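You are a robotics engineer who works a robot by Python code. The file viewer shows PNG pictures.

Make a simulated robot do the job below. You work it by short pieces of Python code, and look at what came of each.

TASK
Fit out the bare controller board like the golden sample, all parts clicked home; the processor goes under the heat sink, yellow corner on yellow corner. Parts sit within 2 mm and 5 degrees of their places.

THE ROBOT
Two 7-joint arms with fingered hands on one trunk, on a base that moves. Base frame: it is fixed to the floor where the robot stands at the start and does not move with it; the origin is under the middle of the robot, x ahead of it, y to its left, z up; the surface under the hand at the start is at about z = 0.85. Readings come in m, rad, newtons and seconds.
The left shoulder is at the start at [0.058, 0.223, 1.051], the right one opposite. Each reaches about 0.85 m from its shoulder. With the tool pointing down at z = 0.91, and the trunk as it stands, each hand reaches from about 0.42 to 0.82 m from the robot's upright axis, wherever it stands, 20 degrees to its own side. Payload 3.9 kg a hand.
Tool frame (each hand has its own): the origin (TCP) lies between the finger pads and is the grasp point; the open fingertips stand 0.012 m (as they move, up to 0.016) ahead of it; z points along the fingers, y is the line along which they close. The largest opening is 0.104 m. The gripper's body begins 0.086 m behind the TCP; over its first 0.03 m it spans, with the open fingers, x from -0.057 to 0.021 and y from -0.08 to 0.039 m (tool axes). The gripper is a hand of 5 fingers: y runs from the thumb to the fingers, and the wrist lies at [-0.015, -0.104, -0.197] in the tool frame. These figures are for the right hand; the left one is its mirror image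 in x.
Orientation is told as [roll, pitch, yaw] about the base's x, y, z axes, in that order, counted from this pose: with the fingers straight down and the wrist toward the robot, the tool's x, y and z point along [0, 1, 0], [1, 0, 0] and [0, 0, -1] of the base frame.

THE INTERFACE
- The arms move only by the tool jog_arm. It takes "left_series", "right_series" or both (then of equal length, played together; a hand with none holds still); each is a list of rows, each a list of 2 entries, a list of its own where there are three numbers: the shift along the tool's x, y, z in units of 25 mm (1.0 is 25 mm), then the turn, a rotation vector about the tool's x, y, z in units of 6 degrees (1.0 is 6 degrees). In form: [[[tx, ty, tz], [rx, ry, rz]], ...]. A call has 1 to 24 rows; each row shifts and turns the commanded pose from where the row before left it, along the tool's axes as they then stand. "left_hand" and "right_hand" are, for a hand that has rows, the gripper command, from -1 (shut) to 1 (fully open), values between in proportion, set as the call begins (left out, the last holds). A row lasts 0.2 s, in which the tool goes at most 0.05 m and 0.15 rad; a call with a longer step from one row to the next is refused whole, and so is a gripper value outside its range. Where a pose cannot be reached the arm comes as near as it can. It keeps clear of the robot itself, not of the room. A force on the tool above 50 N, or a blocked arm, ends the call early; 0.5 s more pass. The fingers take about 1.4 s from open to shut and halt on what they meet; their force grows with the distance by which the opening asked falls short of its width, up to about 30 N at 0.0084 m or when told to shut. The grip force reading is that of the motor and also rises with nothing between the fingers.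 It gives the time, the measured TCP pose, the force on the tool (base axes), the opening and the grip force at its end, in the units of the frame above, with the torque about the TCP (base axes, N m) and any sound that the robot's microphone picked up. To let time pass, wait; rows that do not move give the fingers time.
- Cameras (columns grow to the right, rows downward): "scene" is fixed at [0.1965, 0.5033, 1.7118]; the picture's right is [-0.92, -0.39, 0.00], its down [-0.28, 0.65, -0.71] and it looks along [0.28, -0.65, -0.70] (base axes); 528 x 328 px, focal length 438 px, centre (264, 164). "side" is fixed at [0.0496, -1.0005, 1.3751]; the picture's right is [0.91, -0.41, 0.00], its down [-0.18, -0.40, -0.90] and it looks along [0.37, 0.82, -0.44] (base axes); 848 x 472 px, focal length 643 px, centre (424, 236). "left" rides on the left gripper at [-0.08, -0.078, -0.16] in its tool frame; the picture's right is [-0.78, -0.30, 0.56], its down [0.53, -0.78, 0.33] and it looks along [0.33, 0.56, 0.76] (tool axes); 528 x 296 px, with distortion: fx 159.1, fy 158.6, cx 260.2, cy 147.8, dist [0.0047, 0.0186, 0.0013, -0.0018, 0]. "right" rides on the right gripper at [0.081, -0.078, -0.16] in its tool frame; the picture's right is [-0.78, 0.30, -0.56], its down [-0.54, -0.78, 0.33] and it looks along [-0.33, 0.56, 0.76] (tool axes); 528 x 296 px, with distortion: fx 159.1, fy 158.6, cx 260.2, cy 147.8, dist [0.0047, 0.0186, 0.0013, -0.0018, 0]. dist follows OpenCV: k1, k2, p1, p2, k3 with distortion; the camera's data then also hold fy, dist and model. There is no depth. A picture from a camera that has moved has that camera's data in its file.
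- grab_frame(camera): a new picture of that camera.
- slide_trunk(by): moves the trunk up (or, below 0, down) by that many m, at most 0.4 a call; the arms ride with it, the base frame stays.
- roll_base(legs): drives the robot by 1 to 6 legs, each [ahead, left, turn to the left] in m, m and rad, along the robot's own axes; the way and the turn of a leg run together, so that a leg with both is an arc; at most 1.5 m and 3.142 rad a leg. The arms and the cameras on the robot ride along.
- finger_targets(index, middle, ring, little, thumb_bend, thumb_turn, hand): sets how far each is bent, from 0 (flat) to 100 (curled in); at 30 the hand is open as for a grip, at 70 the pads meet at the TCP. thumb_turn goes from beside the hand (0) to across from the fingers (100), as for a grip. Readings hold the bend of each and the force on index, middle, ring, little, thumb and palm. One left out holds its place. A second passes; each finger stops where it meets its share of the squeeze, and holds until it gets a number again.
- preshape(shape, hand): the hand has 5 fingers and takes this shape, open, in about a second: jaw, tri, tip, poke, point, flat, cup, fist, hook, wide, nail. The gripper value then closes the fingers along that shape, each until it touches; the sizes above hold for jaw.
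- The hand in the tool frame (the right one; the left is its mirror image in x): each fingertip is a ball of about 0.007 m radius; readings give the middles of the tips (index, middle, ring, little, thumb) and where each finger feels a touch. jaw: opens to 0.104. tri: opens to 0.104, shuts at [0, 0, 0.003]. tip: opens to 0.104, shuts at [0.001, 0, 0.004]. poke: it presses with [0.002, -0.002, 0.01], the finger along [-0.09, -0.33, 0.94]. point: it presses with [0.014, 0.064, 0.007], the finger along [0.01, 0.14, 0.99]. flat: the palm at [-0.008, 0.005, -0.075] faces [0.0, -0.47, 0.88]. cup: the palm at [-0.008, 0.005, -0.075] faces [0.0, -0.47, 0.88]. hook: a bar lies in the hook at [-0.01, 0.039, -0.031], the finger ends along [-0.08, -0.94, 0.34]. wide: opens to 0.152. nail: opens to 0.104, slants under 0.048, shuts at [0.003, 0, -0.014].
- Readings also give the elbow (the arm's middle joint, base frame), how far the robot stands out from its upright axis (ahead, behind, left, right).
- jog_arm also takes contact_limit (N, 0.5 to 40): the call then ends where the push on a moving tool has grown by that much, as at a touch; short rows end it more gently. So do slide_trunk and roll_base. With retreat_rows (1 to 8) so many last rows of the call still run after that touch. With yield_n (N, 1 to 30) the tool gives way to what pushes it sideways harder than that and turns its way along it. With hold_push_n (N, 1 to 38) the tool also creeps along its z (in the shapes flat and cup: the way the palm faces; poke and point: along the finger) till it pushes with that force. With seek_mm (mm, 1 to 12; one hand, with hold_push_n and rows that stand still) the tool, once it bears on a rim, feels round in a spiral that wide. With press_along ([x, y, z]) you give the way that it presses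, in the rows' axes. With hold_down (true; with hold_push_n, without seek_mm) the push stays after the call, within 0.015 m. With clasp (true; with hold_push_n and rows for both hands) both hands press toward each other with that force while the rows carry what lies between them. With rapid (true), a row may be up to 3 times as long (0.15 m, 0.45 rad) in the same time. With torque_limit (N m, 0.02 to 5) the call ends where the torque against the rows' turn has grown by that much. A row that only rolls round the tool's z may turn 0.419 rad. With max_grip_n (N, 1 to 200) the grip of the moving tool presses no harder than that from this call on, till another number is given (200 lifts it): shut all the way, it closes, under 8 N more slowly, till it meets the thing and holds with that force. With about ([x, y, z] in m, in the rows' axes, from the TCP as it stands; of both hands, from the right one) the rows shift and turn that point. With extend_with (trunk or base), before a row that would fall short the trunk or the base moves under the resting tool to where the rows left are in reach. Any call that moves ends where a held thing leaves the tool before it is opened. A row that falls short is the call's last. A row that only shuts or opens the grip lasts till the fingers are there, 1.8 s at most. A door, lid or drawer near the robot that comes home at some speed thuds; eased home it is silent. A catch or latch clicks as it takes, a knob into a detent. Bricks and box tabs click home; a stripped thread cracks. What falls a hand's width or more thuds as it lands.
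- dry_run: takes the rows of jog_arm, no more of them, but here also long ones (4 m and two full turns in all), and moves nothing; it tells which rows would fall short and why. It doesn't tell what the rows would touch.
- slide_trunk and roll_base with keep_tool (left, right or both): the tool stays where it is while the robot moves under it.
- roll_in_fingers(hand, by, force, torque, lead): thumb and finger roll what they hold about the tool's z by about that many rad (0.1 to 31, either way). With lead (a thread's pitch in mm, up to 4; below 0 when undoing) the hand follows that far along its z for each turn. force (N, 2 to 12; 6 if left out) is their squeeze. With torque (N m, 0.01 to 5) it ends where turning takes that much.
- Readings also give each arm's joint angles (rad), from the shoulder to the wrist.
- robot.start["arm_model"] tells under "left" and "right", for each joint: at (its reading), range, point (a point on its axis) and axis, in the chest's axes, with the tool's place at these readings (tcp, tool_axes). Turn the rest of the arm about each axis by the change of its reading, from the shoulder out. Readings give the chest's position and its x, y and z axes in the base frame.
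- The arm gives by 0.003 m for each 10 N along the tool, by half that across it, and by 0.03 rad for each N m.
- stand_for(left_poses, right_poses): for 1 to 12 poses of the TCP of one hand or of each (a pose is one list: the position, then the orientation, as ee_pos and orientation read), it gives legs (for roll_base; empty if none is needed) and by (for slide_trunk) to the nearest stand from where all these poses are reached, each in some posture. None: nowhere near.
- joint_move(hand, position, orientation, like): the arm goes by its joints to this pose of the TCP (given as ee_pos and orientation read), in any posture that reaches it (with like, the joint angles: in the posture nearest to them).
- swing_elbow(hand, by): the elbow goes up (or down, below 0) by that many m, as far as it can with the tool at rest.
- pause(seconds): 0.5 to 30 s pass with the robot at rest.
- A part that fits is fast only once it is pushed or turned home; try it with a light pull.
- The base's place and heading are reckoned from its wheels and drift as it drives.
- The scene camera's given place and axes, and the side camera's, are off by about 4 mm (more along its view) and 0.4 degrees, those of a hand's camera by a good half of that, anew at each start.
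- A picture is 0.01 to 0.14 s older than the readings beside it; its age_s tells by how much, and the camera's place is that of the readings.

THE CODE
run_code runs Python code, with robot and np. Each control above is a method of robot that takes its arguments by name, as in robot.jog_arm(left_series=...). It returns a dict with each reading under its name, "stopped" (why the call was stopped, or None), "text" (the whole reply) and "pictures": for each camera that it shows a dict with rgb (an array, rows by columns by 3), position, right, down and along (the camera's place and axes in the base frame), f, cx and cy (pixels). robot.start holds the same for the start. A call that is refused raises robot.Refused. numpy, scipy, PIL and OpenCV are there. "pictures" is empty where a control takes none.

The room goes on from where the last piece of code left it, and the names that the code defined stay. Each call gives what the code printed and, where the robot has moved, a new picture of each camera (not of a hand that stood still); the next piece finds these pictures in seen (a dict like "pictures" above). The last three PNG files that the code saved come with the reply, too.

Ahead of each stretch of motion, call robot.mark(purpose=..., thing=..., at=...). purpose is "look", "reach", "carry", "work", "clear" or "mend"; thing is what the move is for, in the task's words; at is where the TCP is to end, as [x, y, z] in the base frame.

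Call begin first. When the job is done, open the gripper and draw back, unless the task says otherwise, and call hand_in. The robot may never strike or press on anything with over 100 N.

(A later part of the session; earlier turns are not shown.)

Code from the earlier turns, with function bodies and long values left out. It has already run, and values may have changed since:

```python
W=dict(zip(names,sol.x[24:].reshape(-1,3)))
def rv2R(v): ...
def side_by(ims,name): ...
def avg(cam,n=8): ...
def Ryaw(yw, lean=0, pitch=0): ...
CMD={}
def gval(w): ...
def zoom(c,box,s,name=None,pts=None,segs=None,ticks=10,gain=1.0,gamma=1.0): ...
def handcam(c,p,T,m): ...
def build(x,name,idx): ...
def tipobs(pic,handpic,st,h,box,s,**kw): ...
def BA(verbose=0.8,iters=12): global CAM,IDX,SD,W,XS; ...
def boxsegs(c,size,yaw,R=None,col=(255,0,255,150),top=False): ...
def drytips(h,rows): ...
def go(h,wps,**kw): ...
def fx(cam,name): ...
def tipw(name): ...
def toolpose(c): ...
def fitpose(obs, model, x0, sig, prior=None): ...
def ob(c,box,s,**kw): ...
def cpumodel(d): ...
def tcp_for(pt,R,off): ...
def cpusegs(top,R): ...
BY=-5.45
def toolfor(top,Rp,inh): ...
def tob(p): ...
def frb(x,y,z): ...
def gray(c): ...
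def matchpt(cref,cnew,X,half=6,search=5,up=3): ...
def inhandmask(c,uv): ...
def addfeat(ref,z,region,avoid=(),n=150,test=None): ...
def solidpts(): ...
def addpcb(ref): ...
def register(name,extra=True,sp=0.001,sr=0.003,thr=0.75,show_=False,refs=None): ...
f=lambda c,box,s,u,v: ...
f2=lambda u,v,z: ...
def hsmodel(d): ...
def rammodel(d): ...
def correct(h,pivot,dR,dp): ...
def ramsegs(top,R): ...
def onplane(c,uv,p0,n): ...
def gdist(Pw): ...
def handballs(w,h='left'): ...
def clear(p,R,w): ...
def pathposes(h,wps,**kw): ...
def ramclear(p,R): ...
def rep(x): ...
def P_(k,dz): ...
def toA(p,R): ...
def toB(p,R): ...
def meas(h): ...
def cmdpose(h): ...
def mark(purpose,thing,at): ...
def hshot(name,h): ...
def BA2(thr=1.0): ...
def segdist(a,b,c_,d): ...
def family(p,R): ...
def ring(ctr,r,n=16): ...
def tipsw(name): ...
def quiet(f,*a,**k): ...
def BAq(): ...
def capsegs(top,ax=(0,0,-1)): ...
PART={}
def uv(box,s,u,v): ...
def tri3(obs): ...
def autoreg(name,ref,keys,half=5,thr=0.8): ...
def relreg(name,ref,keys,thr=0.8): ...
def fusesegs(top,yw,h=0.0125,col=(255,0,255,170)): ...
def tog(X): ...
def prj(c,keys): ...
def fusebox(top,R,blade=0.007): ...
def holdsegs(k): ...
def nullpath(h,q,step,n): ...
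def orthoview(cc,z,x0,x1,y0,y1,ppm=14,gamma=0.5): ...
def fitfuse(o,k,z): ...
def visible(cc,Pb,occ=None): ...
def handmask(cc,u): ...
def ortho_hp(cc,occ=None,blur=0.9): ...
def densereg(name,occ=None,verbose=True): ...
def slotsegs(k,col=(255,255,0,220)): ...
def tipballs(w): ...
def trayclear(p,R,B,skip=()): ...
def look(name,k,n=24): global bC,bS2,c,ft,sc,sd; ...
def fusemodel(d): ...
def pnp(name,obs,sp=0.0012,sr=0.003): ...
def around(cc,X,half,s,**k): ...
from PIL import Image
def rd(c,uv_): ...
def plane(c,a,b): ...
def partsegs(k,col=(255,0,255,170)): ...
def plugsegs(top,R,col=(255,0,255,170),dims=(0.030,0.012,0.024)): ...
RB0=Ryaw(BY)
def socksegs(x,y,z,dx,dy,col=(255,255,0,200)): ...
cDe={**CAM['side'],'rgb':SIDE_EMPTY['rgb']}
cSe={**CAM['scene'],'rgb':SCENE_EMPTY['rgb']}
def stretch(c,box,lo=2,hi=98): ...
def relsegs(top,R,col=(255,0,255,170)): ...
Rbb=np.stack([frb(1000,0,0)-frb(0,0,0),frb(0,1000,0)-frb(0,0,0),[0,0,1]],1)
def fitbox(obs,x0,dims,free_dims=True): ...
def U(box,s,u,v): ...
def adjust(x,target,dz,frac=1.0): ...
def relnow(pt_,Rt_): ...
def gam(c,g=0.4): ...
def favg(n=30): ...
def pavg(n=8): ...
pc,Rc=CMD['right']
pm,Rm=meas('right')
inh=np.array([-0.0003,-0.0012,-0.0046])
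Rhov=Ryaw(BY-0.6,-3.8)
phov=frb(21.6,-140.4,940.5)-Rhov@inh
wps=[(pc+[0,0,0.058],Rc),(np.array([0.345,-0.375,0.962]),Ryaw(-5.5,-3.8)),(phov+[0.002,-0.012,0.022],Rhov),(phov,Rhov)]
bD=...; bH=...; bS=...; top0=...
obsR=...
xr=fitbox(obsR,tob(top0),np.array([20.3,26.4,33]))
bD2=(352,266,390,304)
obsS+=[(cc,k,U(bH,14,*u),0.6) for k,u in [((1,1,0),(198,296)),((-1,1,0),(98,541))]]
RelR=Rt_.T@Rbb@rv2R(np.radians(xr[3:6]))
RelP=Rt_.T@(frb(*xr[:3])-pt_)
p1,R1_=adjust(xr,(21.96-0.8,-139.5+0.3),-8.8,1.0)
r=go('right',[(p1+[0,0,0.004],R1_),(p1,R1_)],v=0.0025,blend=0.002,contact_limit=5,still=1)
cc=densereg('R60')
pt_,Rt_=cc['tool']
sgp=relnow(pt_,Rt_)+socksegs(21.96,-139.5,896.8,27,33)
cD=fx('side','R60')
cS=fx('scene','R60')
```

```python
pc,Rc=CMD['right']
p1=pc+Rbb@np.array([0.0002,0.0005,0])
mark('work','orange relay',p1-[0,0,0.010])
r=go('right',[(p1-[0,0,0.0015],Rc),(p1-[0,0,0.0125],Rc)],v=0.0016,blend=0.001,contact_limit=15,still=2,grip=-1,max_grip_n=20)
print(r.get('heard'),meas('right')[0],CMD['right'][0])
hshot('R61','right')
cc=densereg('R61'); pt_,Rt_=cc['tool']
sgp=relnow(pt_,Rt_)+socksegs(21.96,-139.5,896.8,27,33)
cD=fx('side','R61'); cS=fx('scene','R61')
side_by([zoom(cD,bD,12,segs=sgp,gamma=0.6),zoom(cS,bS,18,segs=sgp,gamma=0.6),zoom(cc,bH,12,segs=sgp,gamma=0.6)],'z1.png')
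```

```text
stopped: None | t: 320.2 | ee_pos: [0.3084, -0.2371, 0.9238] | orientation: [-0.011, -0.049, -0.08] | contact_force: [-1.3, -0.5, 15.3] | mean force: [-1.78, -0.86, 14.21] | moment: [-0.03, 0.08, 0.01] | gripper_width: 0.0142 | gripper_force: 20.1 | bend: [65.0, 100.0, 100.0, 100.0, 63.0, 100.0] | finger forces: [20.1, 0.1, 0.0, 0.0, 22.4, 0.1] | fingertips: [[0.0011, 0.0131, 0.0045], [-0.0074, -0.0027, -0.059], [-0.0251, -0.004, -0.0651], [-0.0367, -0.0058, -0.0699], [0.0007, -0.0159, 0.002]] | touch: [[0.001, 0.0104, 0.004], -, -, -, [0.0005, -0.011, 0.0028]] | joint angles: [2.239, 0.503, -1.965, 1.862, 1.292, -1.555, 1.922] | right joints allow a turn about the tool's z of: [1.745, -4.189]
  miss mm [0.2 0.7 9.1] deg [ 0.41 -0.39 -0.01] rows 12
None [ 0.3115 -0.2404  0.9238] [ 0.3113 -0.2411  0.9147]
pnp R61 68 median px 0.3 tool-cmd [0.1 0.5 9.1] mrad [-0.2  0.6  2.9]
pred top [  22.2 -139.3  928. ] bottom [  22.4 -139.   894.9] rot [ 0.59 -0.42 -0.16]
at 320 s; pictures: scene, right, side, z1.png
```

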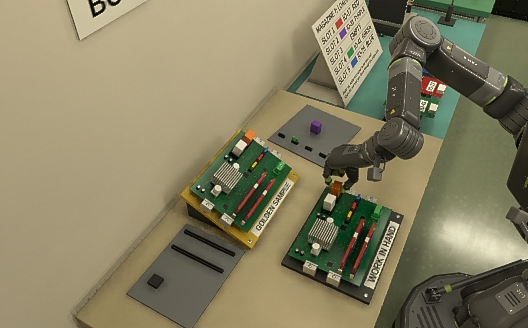

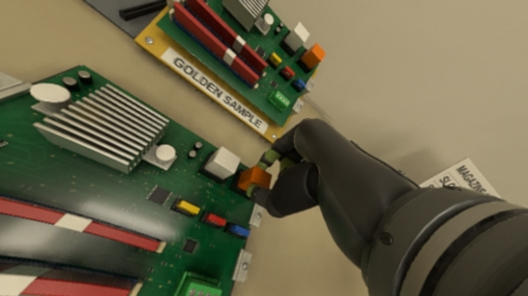

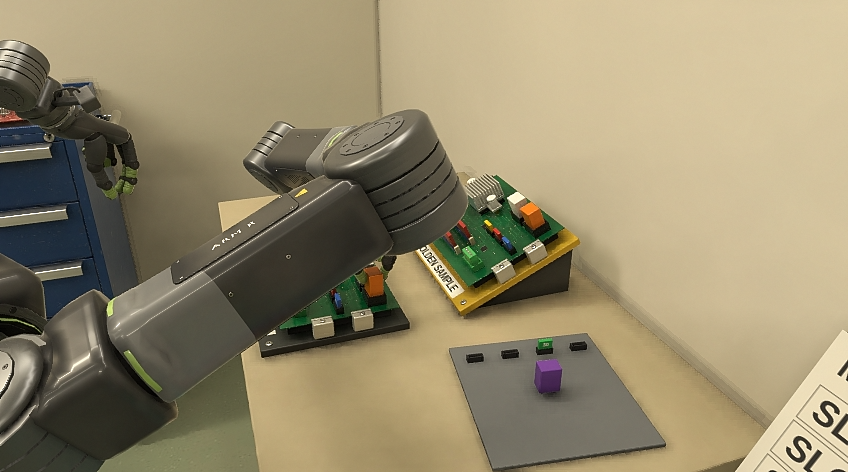

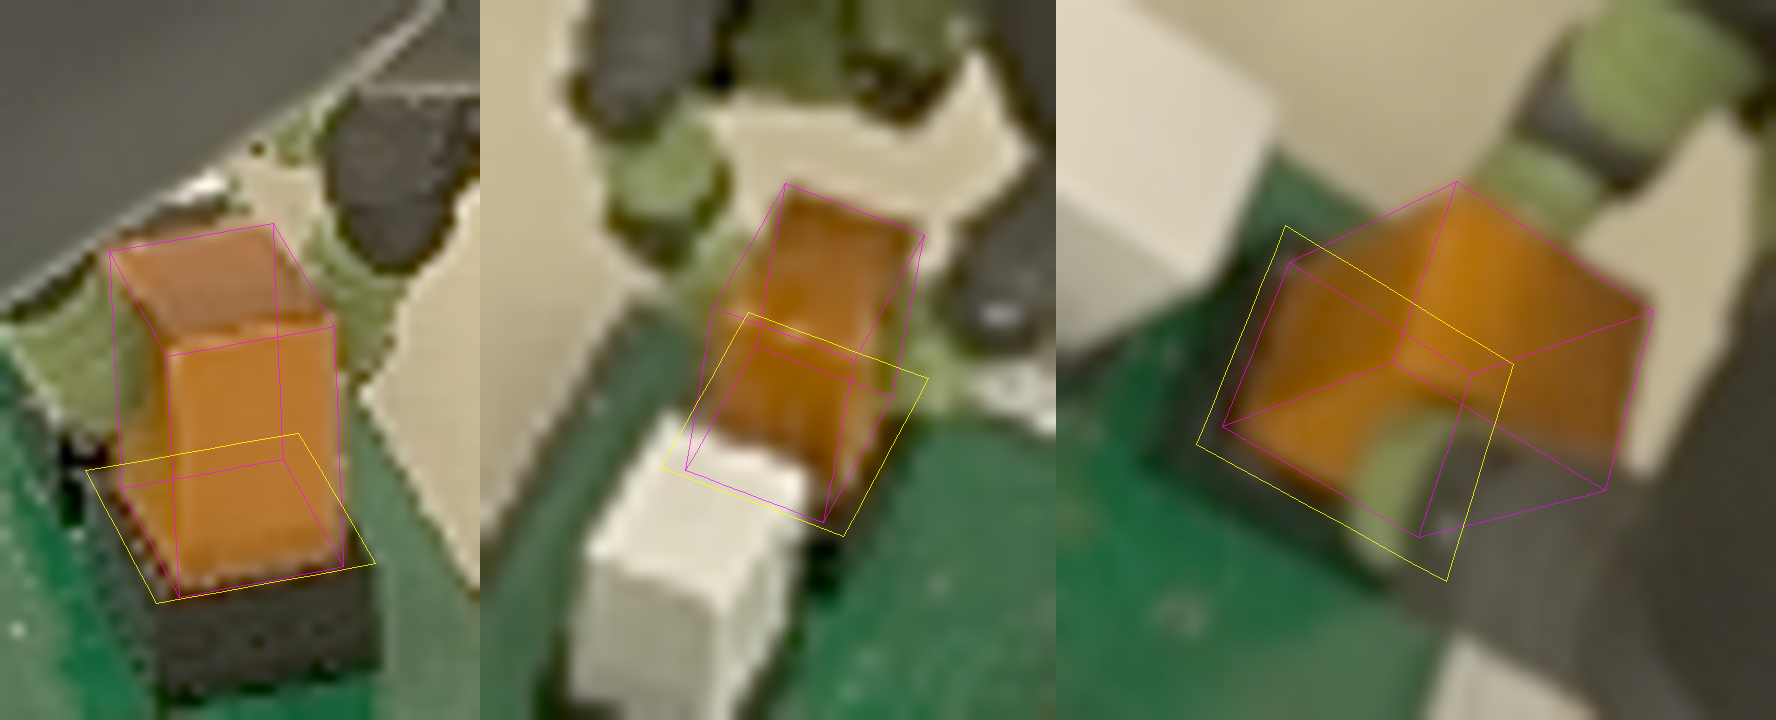

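```python
F1,M1,r_=pavg(6)
M1=(M1*6+np.array([-0.03,0.08,0.01]))/7
for rz in (-0.028,-0.034):
    ry=(M1[0]+rz*F1[1])/F1[2]; rx=(rz*F1[0]-M1[1])/F1[2]
    ctr=Rt_@(RelP+RelR[:,2]*-(0.004-rz+0.001))
    print(rz,'CoP rel TCP',np.round([rx*1e3,ry*1e3],1),'centre',(ctr*1e3).round(1),'Mz resid',M1[2]-(rx*F1[1]-ry*F1[0]))
SIDE_NOW=avg('side',24); HN=avg('right',24)
cD={**CAM['side'],'rgb':SIDE_NOW['rgb']}; cH={**cc,'rgb':HN['rgb']}
so=socksegs(21.96,-139.5,896.8,27,33.0)
bD3=(358,278,392,304); bH3=(226,162,258,200)
side_by([zoom(gam(cD,0.5),bD3,26,segs=so),zoom(gam(cDe,0.5),bD3,26,segs=so)],'z1.png')
side_by([zoom(gam(cH,0.5),bH3,24,segs=so),zoom(gam(cH,0.5),bH3,24)],'z2.png')
g=np.asarray(cD['rgb']).astype(float)@np.array([0.3,0.59,0.11])
print('   ',np.arange(362,389))
for v_ in range(284,301): print(v_,g[v_,362:389].round(0).astype(int))
```

```text
F [-1.89 -0.96 13.36] M [ 0.     0.058 -0.007] sd [0.016 0.018 0.019]
-0.028 CoP rel TCP [-0.6  1.7] centre [ -0.7  -0.7 -28.8] Mz resid -0.008071000855431994
-0.034 CoP rel TCP [0.2 2.1] centre [ -0.7  -0.6 -34.8] Mz resid -0.008071000855431994
    [362 363 364 365 366 367 368 369 370 371 372 373 374 375 376 377 378 379 380 381 382 383 384 385 386 387 388]
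284 [ 87  40  36  58  53  64  52 100  87  87  87  87  88  88  88  88  88  87  87  87  87  56  59  60  46 123 140]
285 [ 27   2  46  60  60  63  51 100  85  85  85  84  84  85  84  86  86  86  86  86 121  58  59  64  59 102 149]
286 [  0   1  38  66  60  55  53 102  87  86  86  85  85  86  86  87  86  87  88  87  94  57  61  60  62  54 136]
287 [ 37  28  48  72  64  66  55 102  88  86  85  85  84  85  86  87  86  86  88  87  97  59  64  63  65  60  54]
288 [ 64  35  26  77  66  72  63 103  87  87  85  85  85  86  86  87  86  87  87  87  96  62  63  65  66  65  59]
289 [ 37  28  12  81  71  71  66 102  87  87  85  84  85  86  86  87  85  85  85  85  93  40  62  62  65  60  61]
290 [ 45  29  26  59  72  69  66 102  85  86  85  85  85  85  85  87  84  84  86  86  93  69  63  60  65  62  69]
291 [44 31 27 25 79 72 67 93 86 86 86 84 87 86 85 86 84 83 81 79 86 29 46 65 60 62 64]
292 [30 30 29 23 56 78 70 93 85 85 84 84 85 80 78 74 69 67 70 68 79 33  8 71 58 61 64]
293 [31 37 32 11 28 64 84 89 84 77 73 70 70 74 73 71 68 65 68 67 75 25  7 42 62 61 61]
294 [35 20 32 21 14 21 92 93 74 69 66 65 64 69 66 66 66 65 70 72 73 28 15 14 72 66 61]
295 [27 29 35 32 17 19 67 95 62 63 64 68 68 73 72 65 70 51 40 51 26 16 20 10 37 65 60]
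296 [ 35  30  26  31  24  16  16 107  75  70  70  57  53  46  35  24  21  12  11  14  16  19  21  17  40  67  55]
297 [40 21 25 35 32 10 17 37 30 12 10  6 16 11 12 14 16 19 20 20 20 20 20 16 39 65 55]
298 [38 31 32 29 31 19 15 14 18 19 20 18 21 20 19 19 19 19 19 19 19 19 17 18 39 58 56]
299 [33 38 20 27 30 27 22 20 20 19 23 21 17 17 18 18 17 18 19 21 21 15 19 19 26 63 54]
300 [35 38 31 34 25 28 19 17 18 18 16 19 20 19 20 16 14 18 23 14 17 20 19 16 23 61 54]
at 323 s; pictures: scene, side, z1.png, z2.png
```

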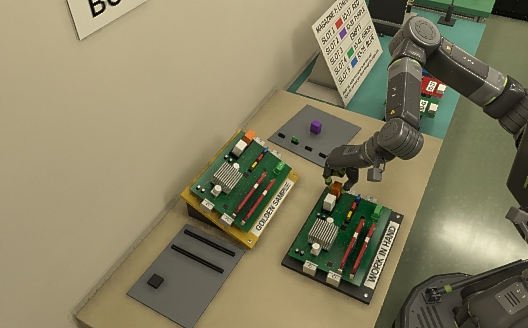

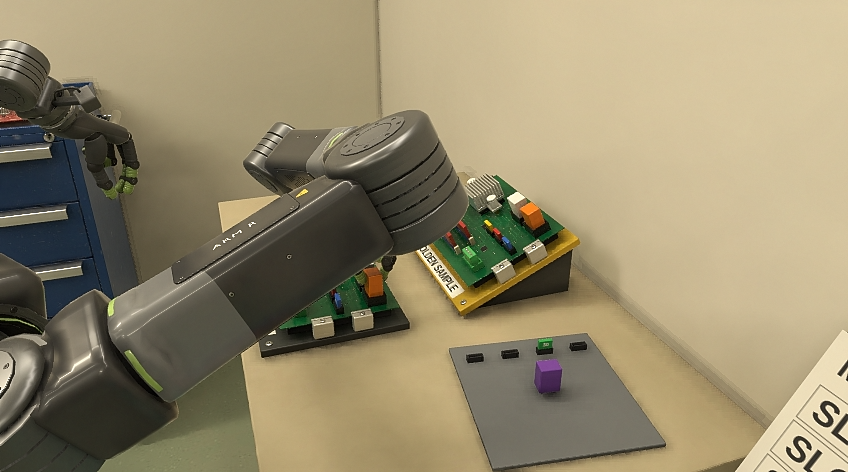

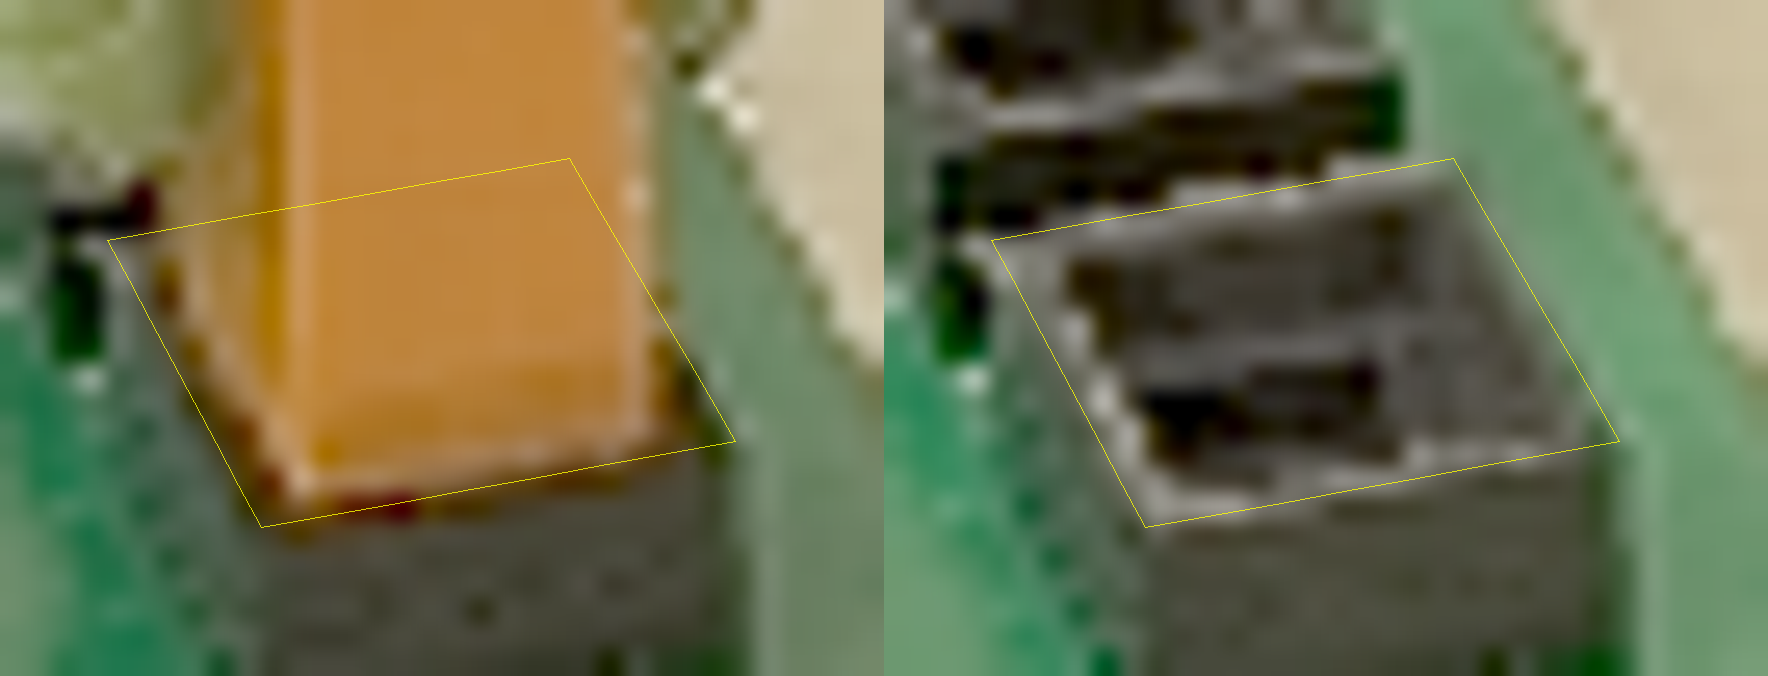

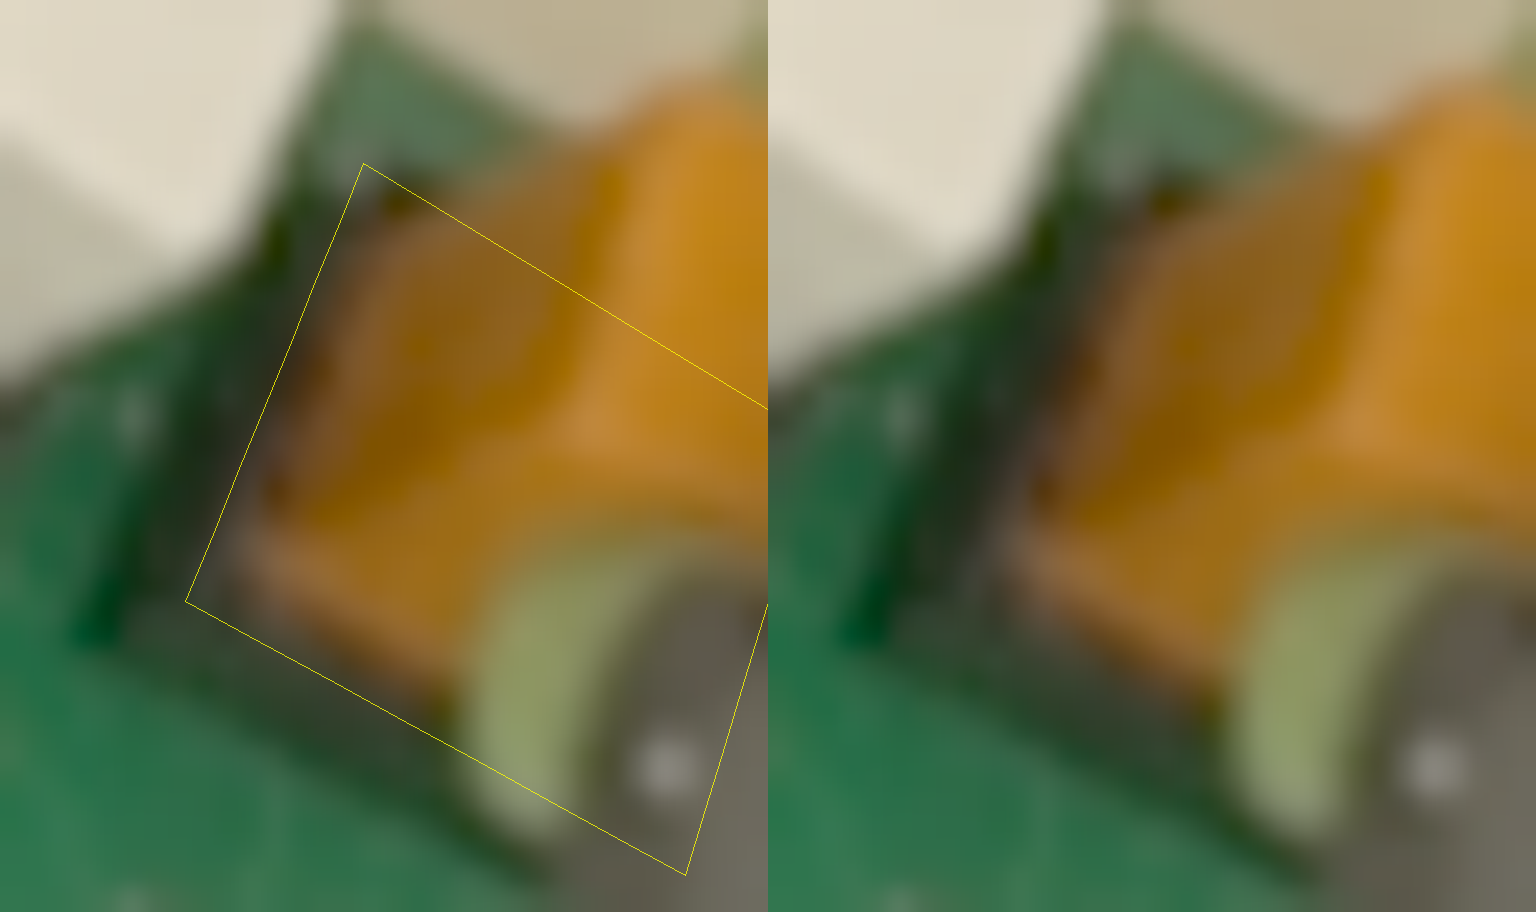

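```python
pc,Rc=CMD['right']
r=go('right',[(pc+[-0.0009,-0.0005,-0.002],Rc),(pc+[-0.0009,-0.0005,-0.008],Rc)],v=0.0012,blend=0.001,contact_limit=11,still=3)
print(r.get('heard'),meas('right')[0],CMD['right'][0])
hshot('R62','right')
cc=densereg('R62'); pt_,Rt_=cc['tool']
sgp=relnow(pt_,Rt_)+socksegs(21.96,-139.5,896.8,27,33)
cD=fx('side','R62'); cS=fx('scene','R62')
side_by([zoom(cD,bD,12,segs=sgp,gamma=0.6),zoom(cS,bS,18,segs=sgp,gamma=0.6),zoom(cc,bH,12,segs=sgp,gamma=0.6)],'z1.png')
```

```text
stopped: None | t: 325.9 | ee_pos: [0.307, -0.2389, 0.9159] | orientation: [-0.009, -0.051, -0.082] | contact_force: [-0.4, -2.7, 17.5] | mean force: [0.5, -2.24, 17.79] | moment: [0.04, 0.06, -0.1] | gripper_width: 0.0145 | gripper_force: 20.0 | bend: [65.0, 100.0, 100.0, 100.0, 62.0, 100.0] | finger forces: [22.3, 0.0, 0.0, 0.0, 21.9, 0.0] | fingertips: [[0.0019, 0.0133, 0.0041], [-0.0074, -0.0027, -0.059], [-0.0251, -0.004, -0.0651], [-0.0367, -0.0058, -0.0699], [0.002, -0.0161, 0.0012]] | touch: [[0.002, 0.0097, 0.0048], -, -, -, [0.0012, -0.011, 0.0024]] | joint angles: [2.227, 0.504, -1.969, 1.871, 1.276, -1.553, 1.937] | right joints allow a turn about the tool's z of: [1.745, -4.189] | heard: snap
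  miss mm [-0.3 -0.6  9.2] deg [ 0.51 -0.51 -0.12] rows 12
snap [ 0.3101 -0.2422  0.9159] [ 0.3104 -0.2416  0.9067]
pnp R62 66 median px 0.31 tool-cmd [ 0.6 -0.1 10.7] mrad [0.2 0.7 3.2]
pred top [  21.8 -140.5  921.6] bottom [  22.1 -140.   888.5] rot [ 0.77 -0.51 -0.3 ]
at 326 s; pictures: scene, right, side, z1.png
```

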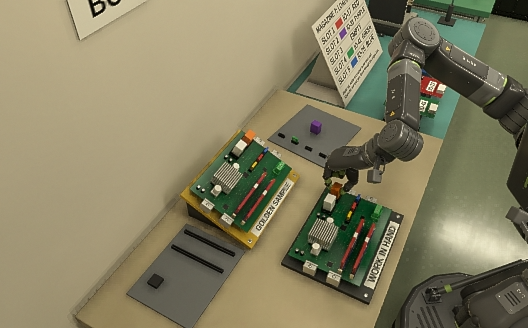

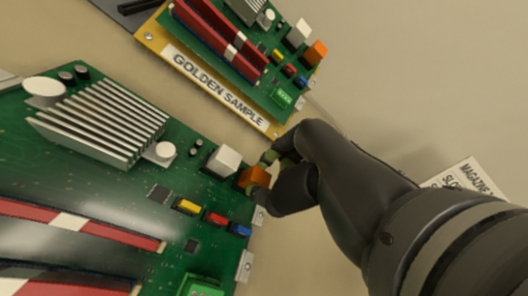

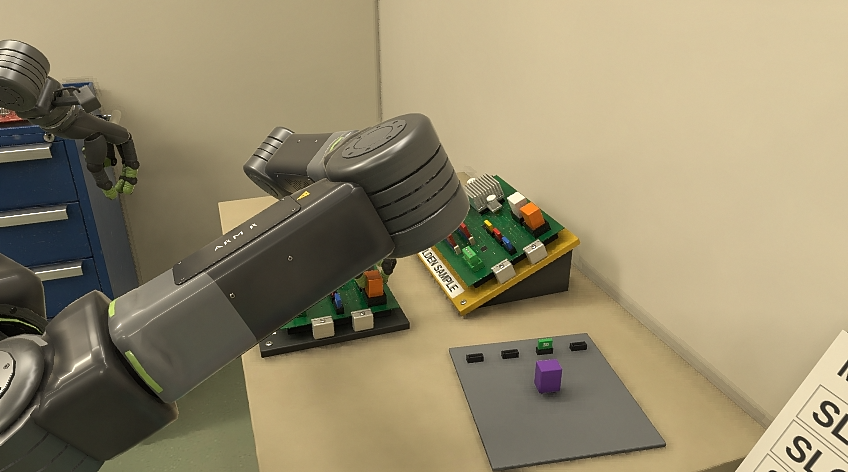

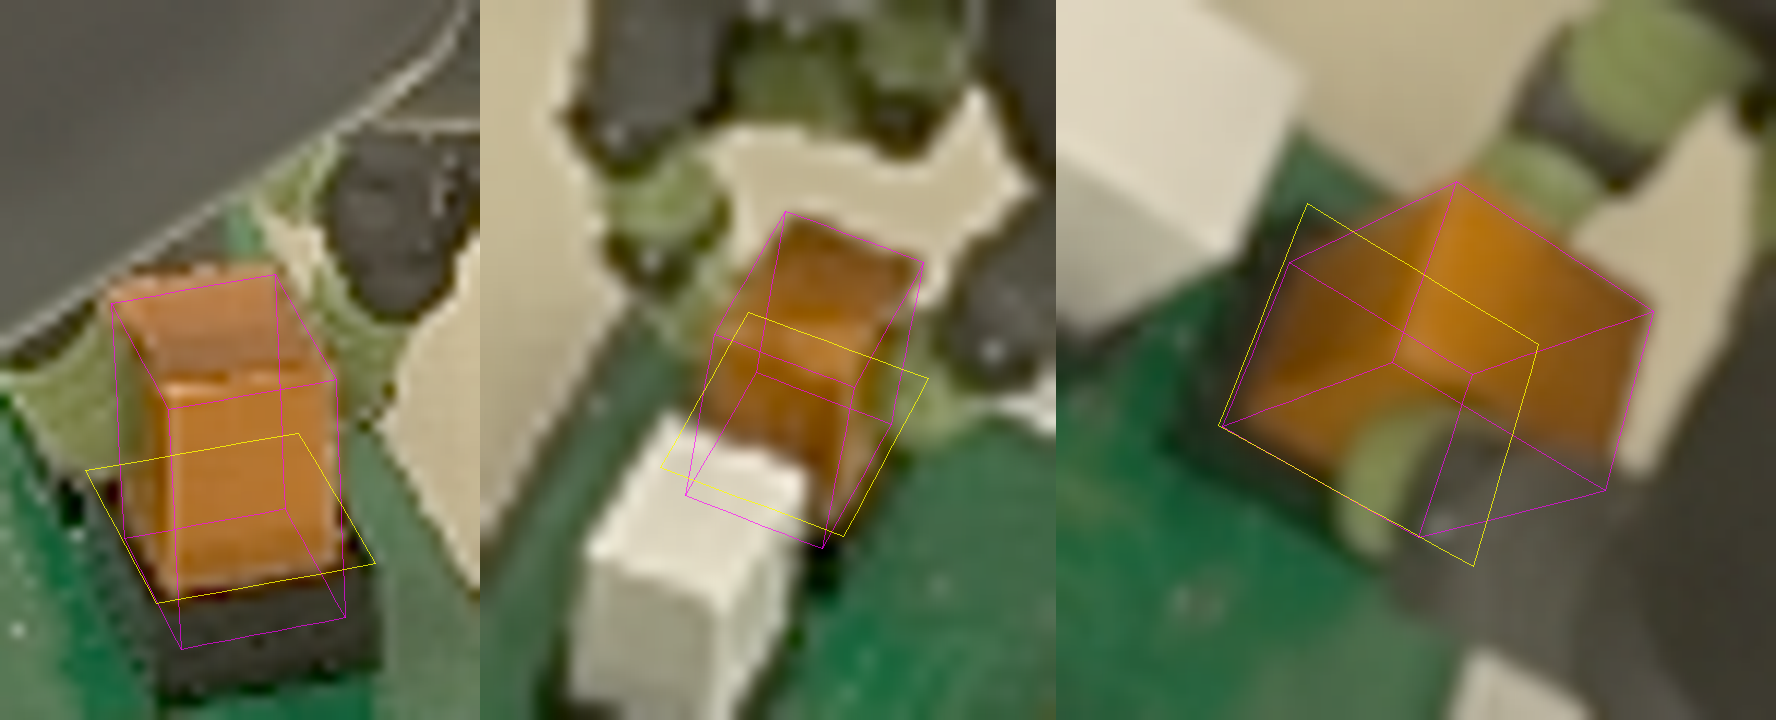

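```python
pc,Rc=CMD['right']
r=go('right',[(np.array([pc[0],pc[1],0.9198]),Rc)],v=0.003,still=3)
print(r.get('heard'),meas('right')[0],CMD['right'][0])
hshot('R63','right')
cc=densereg('R63'); pt_,Rt_=cc['tool']
sgp=relsegs(frb(21.96,-139.5,923),RB0)+socksegs(21.96,-139.5,896.8,27,33)
cD=fx('side','R63'); cS=fx('scene','R63')
side_by([zoom(cD,bD,12,segs=sgp,gamma=0.6),zoom(cS,bS,18,segs=sgp,gamma=0.6),zoom(cc,bH,12,segs=sgp,gamma=0.6)],'z1.png')
```

```text
stopped: None | t: 328.0 | ee_pos: [0.3082, -0.2397, 0.9192] | orientation: [-0.022, -0.042, -0.083] | contact_force: [0.8, -0.8, -5.3] | mean force: [1.3, -1.3, -5.84] | moment: [-0.03, 0.01, -0.06] | gripper_width: 0.0143 | gripper_force: 19.9 | bend: [65.0, 100.0, 100.0, 100.0, 63.0, 100.0] | finger forces: [19.3, 0.0, 0.0, 0.0, 18.1, 0.1] | fingertips: [[0.0019, 0.0133, 0.0041], [-0.0074, -0.0027, -0.059], [-0.0251, -0.004, -0.0651], [-0.0367, -0.0058, -0.0699], [0.0021, -0.0161, 0.003]] | touch: [[0.0027, 0.0097, 0.0037], -, -, -, [0.0024, -0.0114, 0.0025]] | joint angles: [2.232, 0.501, -1.962, 1.868, 1.293, -1.567, 1.925] | right joints allow a turn about the tool's z of: [1.745, -4.189]
  miss mm [ 0.9 -1.4 -0.6] deg [-0.18  0.07 -0.21] rows 10
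None [ 0.3113 -0.243   0.9192] [ 0.3104 -0.2416  0.9198]
pnp R63 65 median px 0.34 tool-cmd [ 0.7 -0.3 -0.1] mrad [-0.3  0.4  2. ]
at 328 s; pictures: scene, side, z1.png
```

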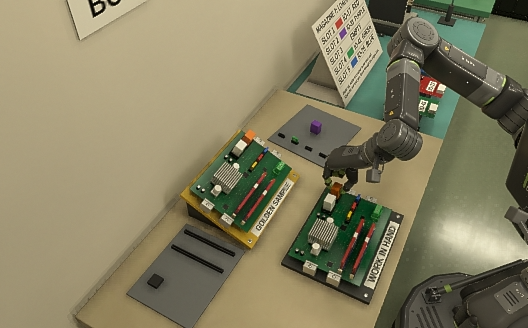

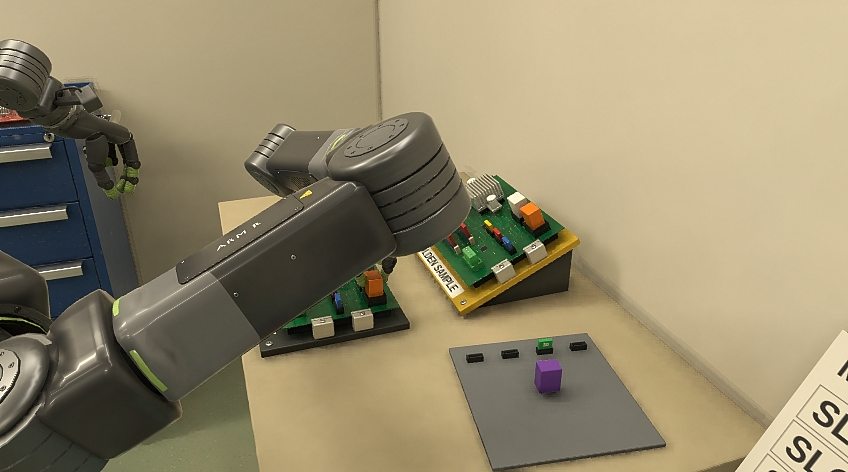

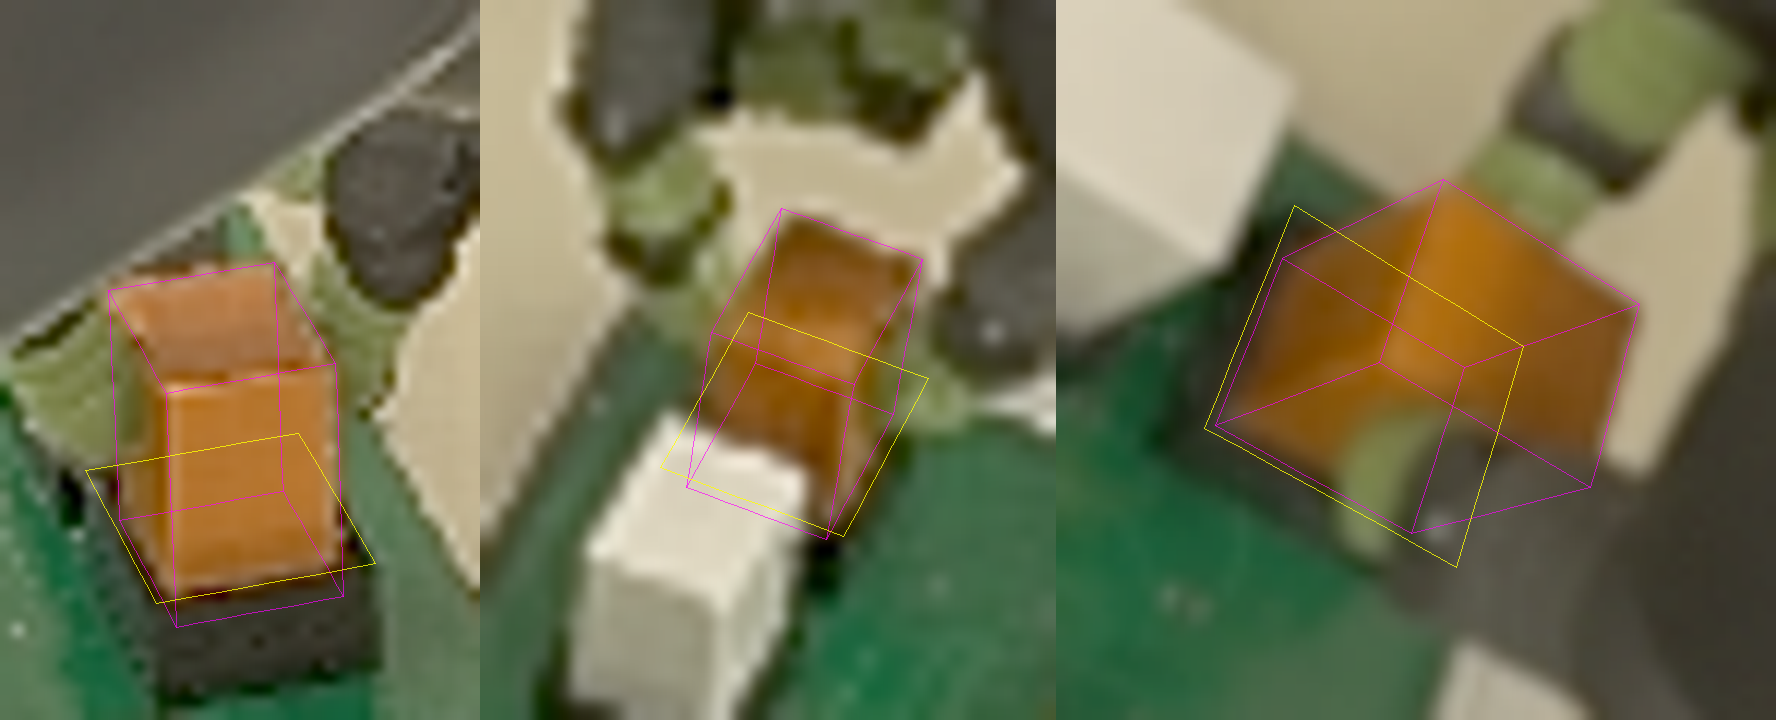

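```python
pc,Rc=CMD['right']
pend=np.array([0.33,-0.47,1.0])
mark('clear','orange relay',pend)
r=go('right',[(pc-[0,0,0.001],Rc)],n=2,grip=gval(0.036),still=1)
wps=[(pc+[0,0,0.055],Rc),(pend,Ryaw(0,0))]
n_=len(pathposes('right',wps,v=0.035,w=0.12))
r=go('right',wps,v=0.035,w=0.12,grip=gval(0.07),left_series=[[[0,0,0],[0,0,0]]]*n_,left_hand=0.5)
print(r['left_gripper_width'],r['left_ee_pos'],r['right_elbow'])
hshot('R64','right')
```

```text
stopped: None | t: 330.8 | ee_pos: [0.3068, -0.2378, 0.9197] | orientation: [-0.02, -0.042, -0.082] | contact_force: [0.5, 0.0, -0.4] | moment: [0.02, -0.01, -0.03] | gripper_width: 0.0393 | gripper_force: 0.0 | bend: [55.0, 93.0, 95.0, 96.0, 55.0, 100.0] | finger forces: [0.0, 0.1, 0.1, 0.1, 0.0, 0.1] | fingertips: [[-0.0005, 0.0265, 0.0042], [-0.01, -0.0043, -0.0479], [-0.0258, -0.0077, -0.0559], [-0.0355, -0.0077, -0.061], [0.0004, -0.0254, 0.0032]] | joint angles: [2.232, 0.501, -1.96, 1.866, 1.293, -1.566, 1.923] | right joints allow a turn about the tool's z of: [1.745, -4.189]
  miss mm [-0.5  0.5  0.9] deg [-0.07  0.06 -0.15] rows 3
stopped: None | t: 334.1 | ee_pos: [0.3307, -0.4668, 0.9993] | orientation: [-0.004, 0.002, 0.012] | contact_force: [-0.7, 1.0, 1.1] | moment: [-0.03, -0.01, -0.01] | gripper_width: 0.0678 | gripper_force: 0.0 | bend: [43.0, 93.0, 95.0, 96.0, 44.0, 100.0] | finger forces: [0.1, 0.0, 0.0, 0.0, 0.0, 0.1] | fingertips: [[-0.0004, 0.0421, 0.0046], [-0.0088, -0.0041, -0.0465], [-0.0248, -0.0074, -0.0545], [-0.0355, -0.0077, -0.061], [-0.0001, -0.0431, 0.003]] | joint angles: [2.539, 1.269, -1.925, 2.143, 1.351, -1.646, 1.297] | left joints allow a turn about the tool's z of: [3.84, -2.094] | right joints allow a turn about the tool's z of: [1.92, -3.316]
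  miss mm [ 0.5 -0.4 -0.7] deg [-0.23  0.11 -0.12] rows 11
0.0771 [-0.008, 0.0613, 0.999] [0.1591, -0.7689, 1.1228]
at 334 s; pictures: scene, right, left, side
```

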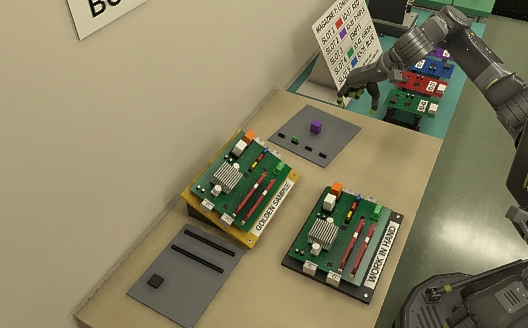

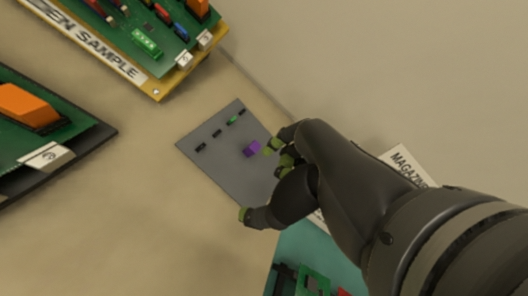

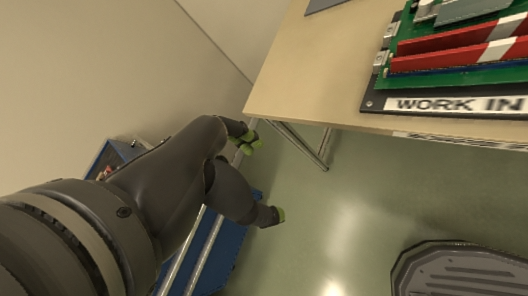

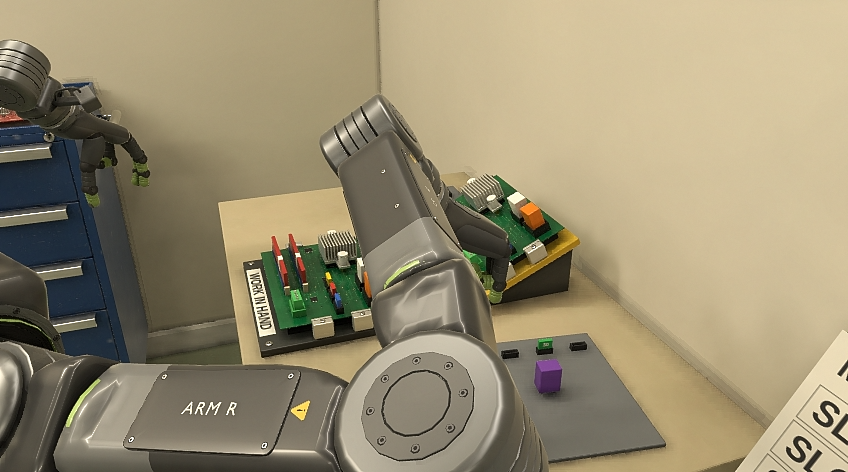

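```python
SC=avg('scene',24); SD_=avg('side',24)
cS={**CAM['scene'],'rgb':SC['rgb']}; cD={**CAM['side'],'rgb':SD_['rgb']}
side_by([zoom(cS,(180,120,310,255),6,gamma=0.7),zoom(cS,(275,175,410,310),6,gamma=0.7)],'z1.png')
st0=robot.start['pictures']
a=Image.fromarray(st0['scene']['rgb']).resize((1056,656),Image.LANCZOS); b=Image.fromarray(np.asarray(SC['rgb']).astype(np.uint8)).resize((1056,656),Image.LANCZOS)
side_by([a,b],'z2.png')
cD57=fx('side','R57')
side_by([zoom(cD,(255,222,385,345),6,gamma=0.7),zoom(fx('side','R44'),(415,168,560,291),6,gamma=0.7)],'z3.png')
print(tog(W['gwhite']),tog(W['gorange']),tog(W['gnutR']),tog(W['gnutL']))
```

```text
[ 23.6 -95.4  41. ] [  23.2 -140.6   40.9] [  0.  -41.3  31.2] [ 0.3 41.  31.5]
at 334 s; pictures: z1.png, z3.png
```

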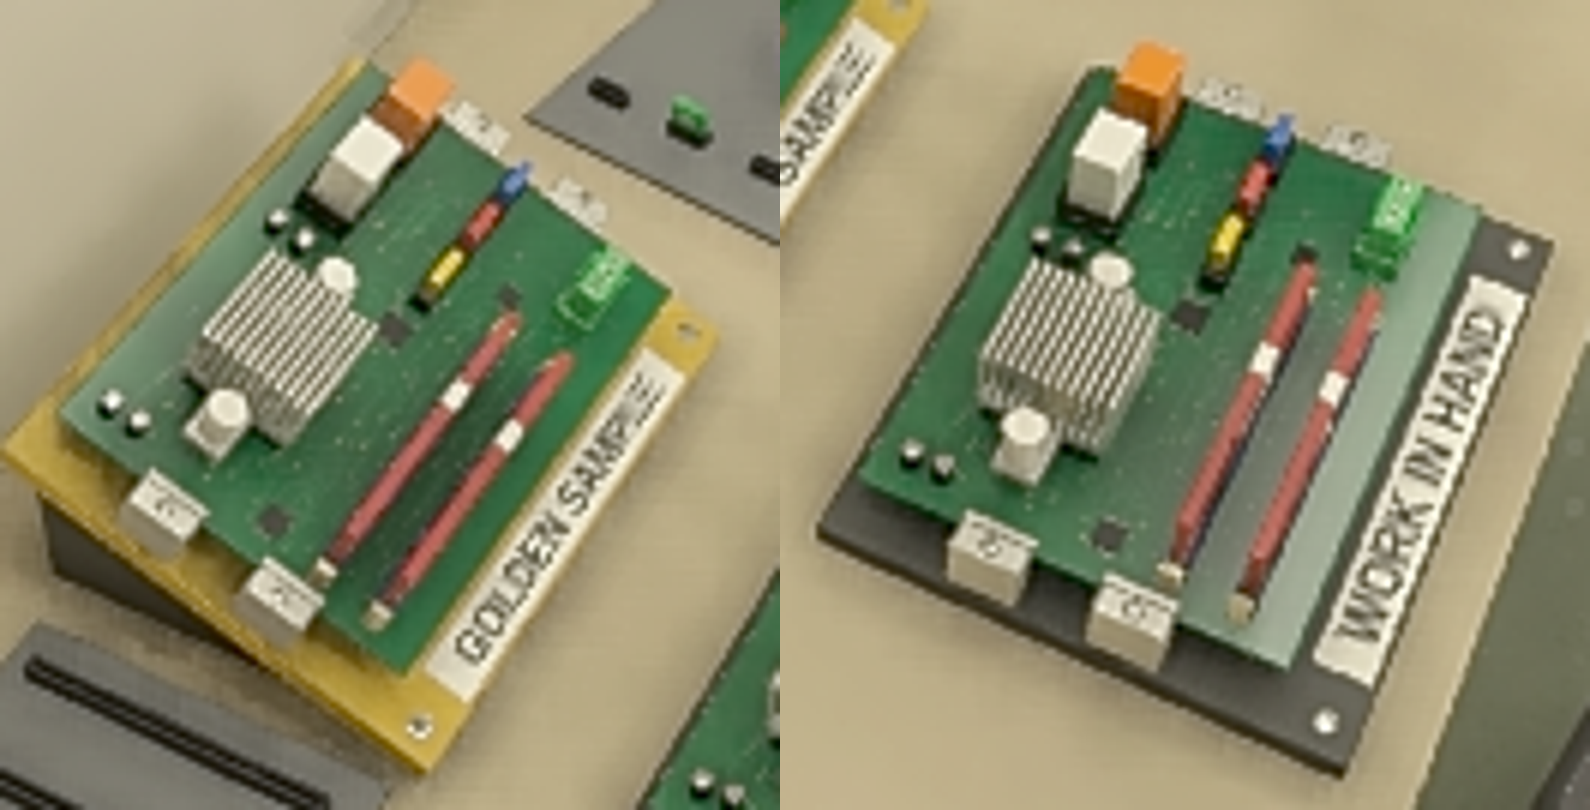

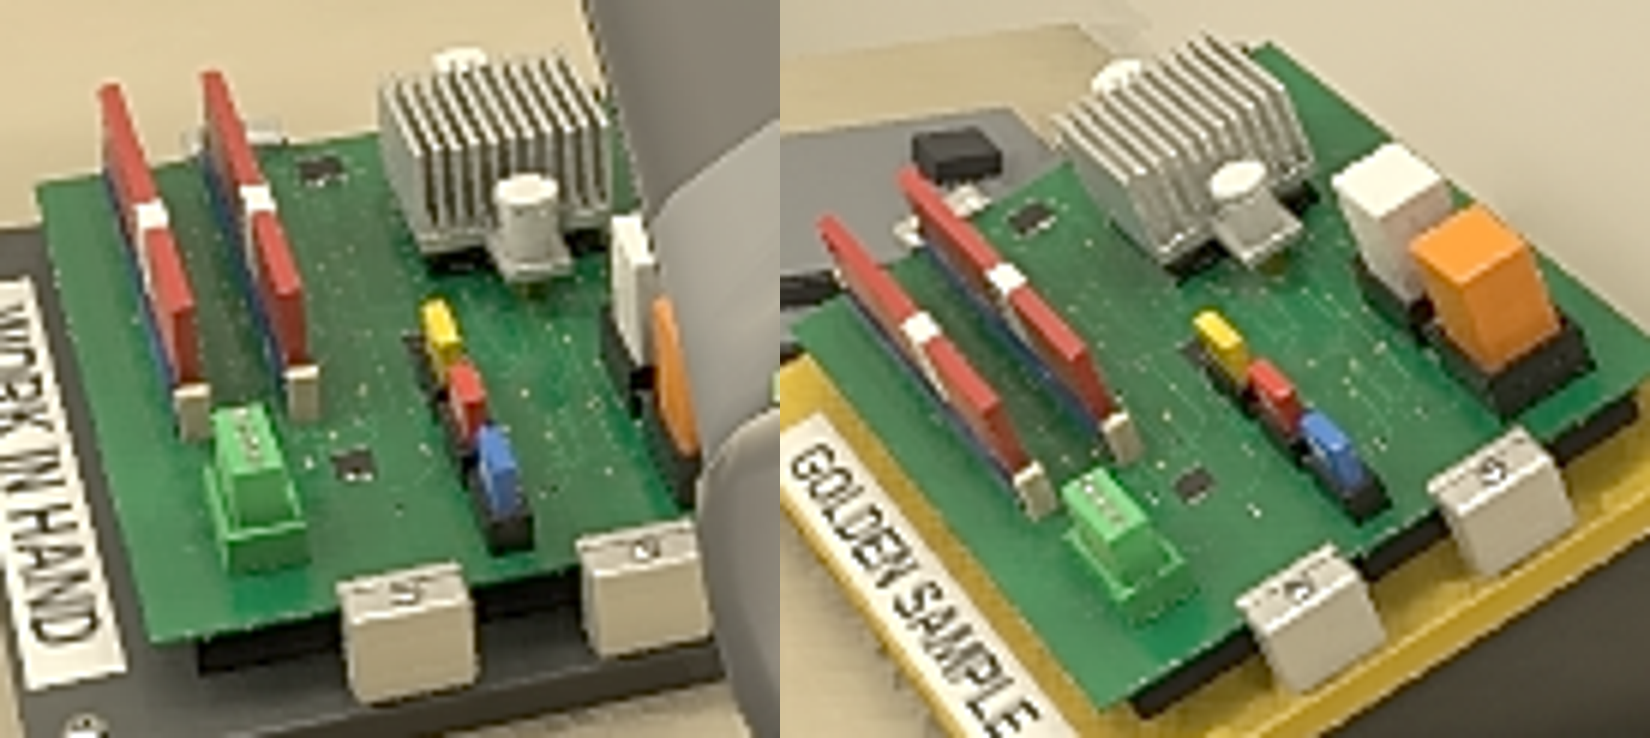

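```python
a=Image.fromarray(st0['scene']['rgb']).resize((845,525),Image.LANCZOS); b=Image.fromarray(np.asarray(SC['rgb']).astype(np.uint8)).resize((845,525),Image.LANCZOS)
im=Image.new('RGB',(1690,525)); im.paste(a,(0,0)); im.paste(b,(845,0)); im.save('room.png')
# golden frame as an affine map, from tog
o_=np.array([0.5,-0.2,0.95]); A_=np.stack([(np.array(tog(o_+e*0.1))-np.array(tog(o_)))/0.1 for e in np.eye(3)],1)
def frg(x,y,h): return o_+np.linalg.solve(A_,np.array([x,y,h])-np.array(tog(o_)))
TOPS=[(22.1,-94.8,41,20.3,26.3),(22,-139.5,41,20.3,26.3),(-88.2,-130.6,24.8,12,30),(-33,-85.5,22.3,5.5,19),(-33,-117.5,22.3,5.5,19),(-33,-149.5,22.3,5.5,19),(-67,-11,33.5,5,133),(-94,-11,33.5,5,133),(0,0,40.4,52,52),(0,41,31,15,15),(0,-41,31,15,15)]
def tops(f):
    s=[]
    for x,y,h,dx,dy in TOPS:
        P_=[f(x+a*dx/2,y+b*dy/2,h) for a,b in [(-1,-1),(-1,1),(1,1),(1,-1)]]
        s+=[(P_[i],P_[(i+1)%4],(255,0,255,220)) for i in range(4)]
    return s
sw=tops(lambda x,y,h:frb(x,y,882+h)); sgd=tops(frg)
side_by([zoom(cS,(185,125,295,245),7,segs=sgd,gamma=0.7),zoom(cS,(285,175,395,295),7,segs=sw,gamma=0.7)],'z1.png')
side_by([zoom(fx('side','R44'),(418,170,553,275),6,segs=sgd,gamma=0.7),zoom(cD,(262,224,382,329),6,segs=sw,gamma=0.7)],'z3.png')
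```

```text
at 334 s; pictures: room.png, z1.png, z3.png
```

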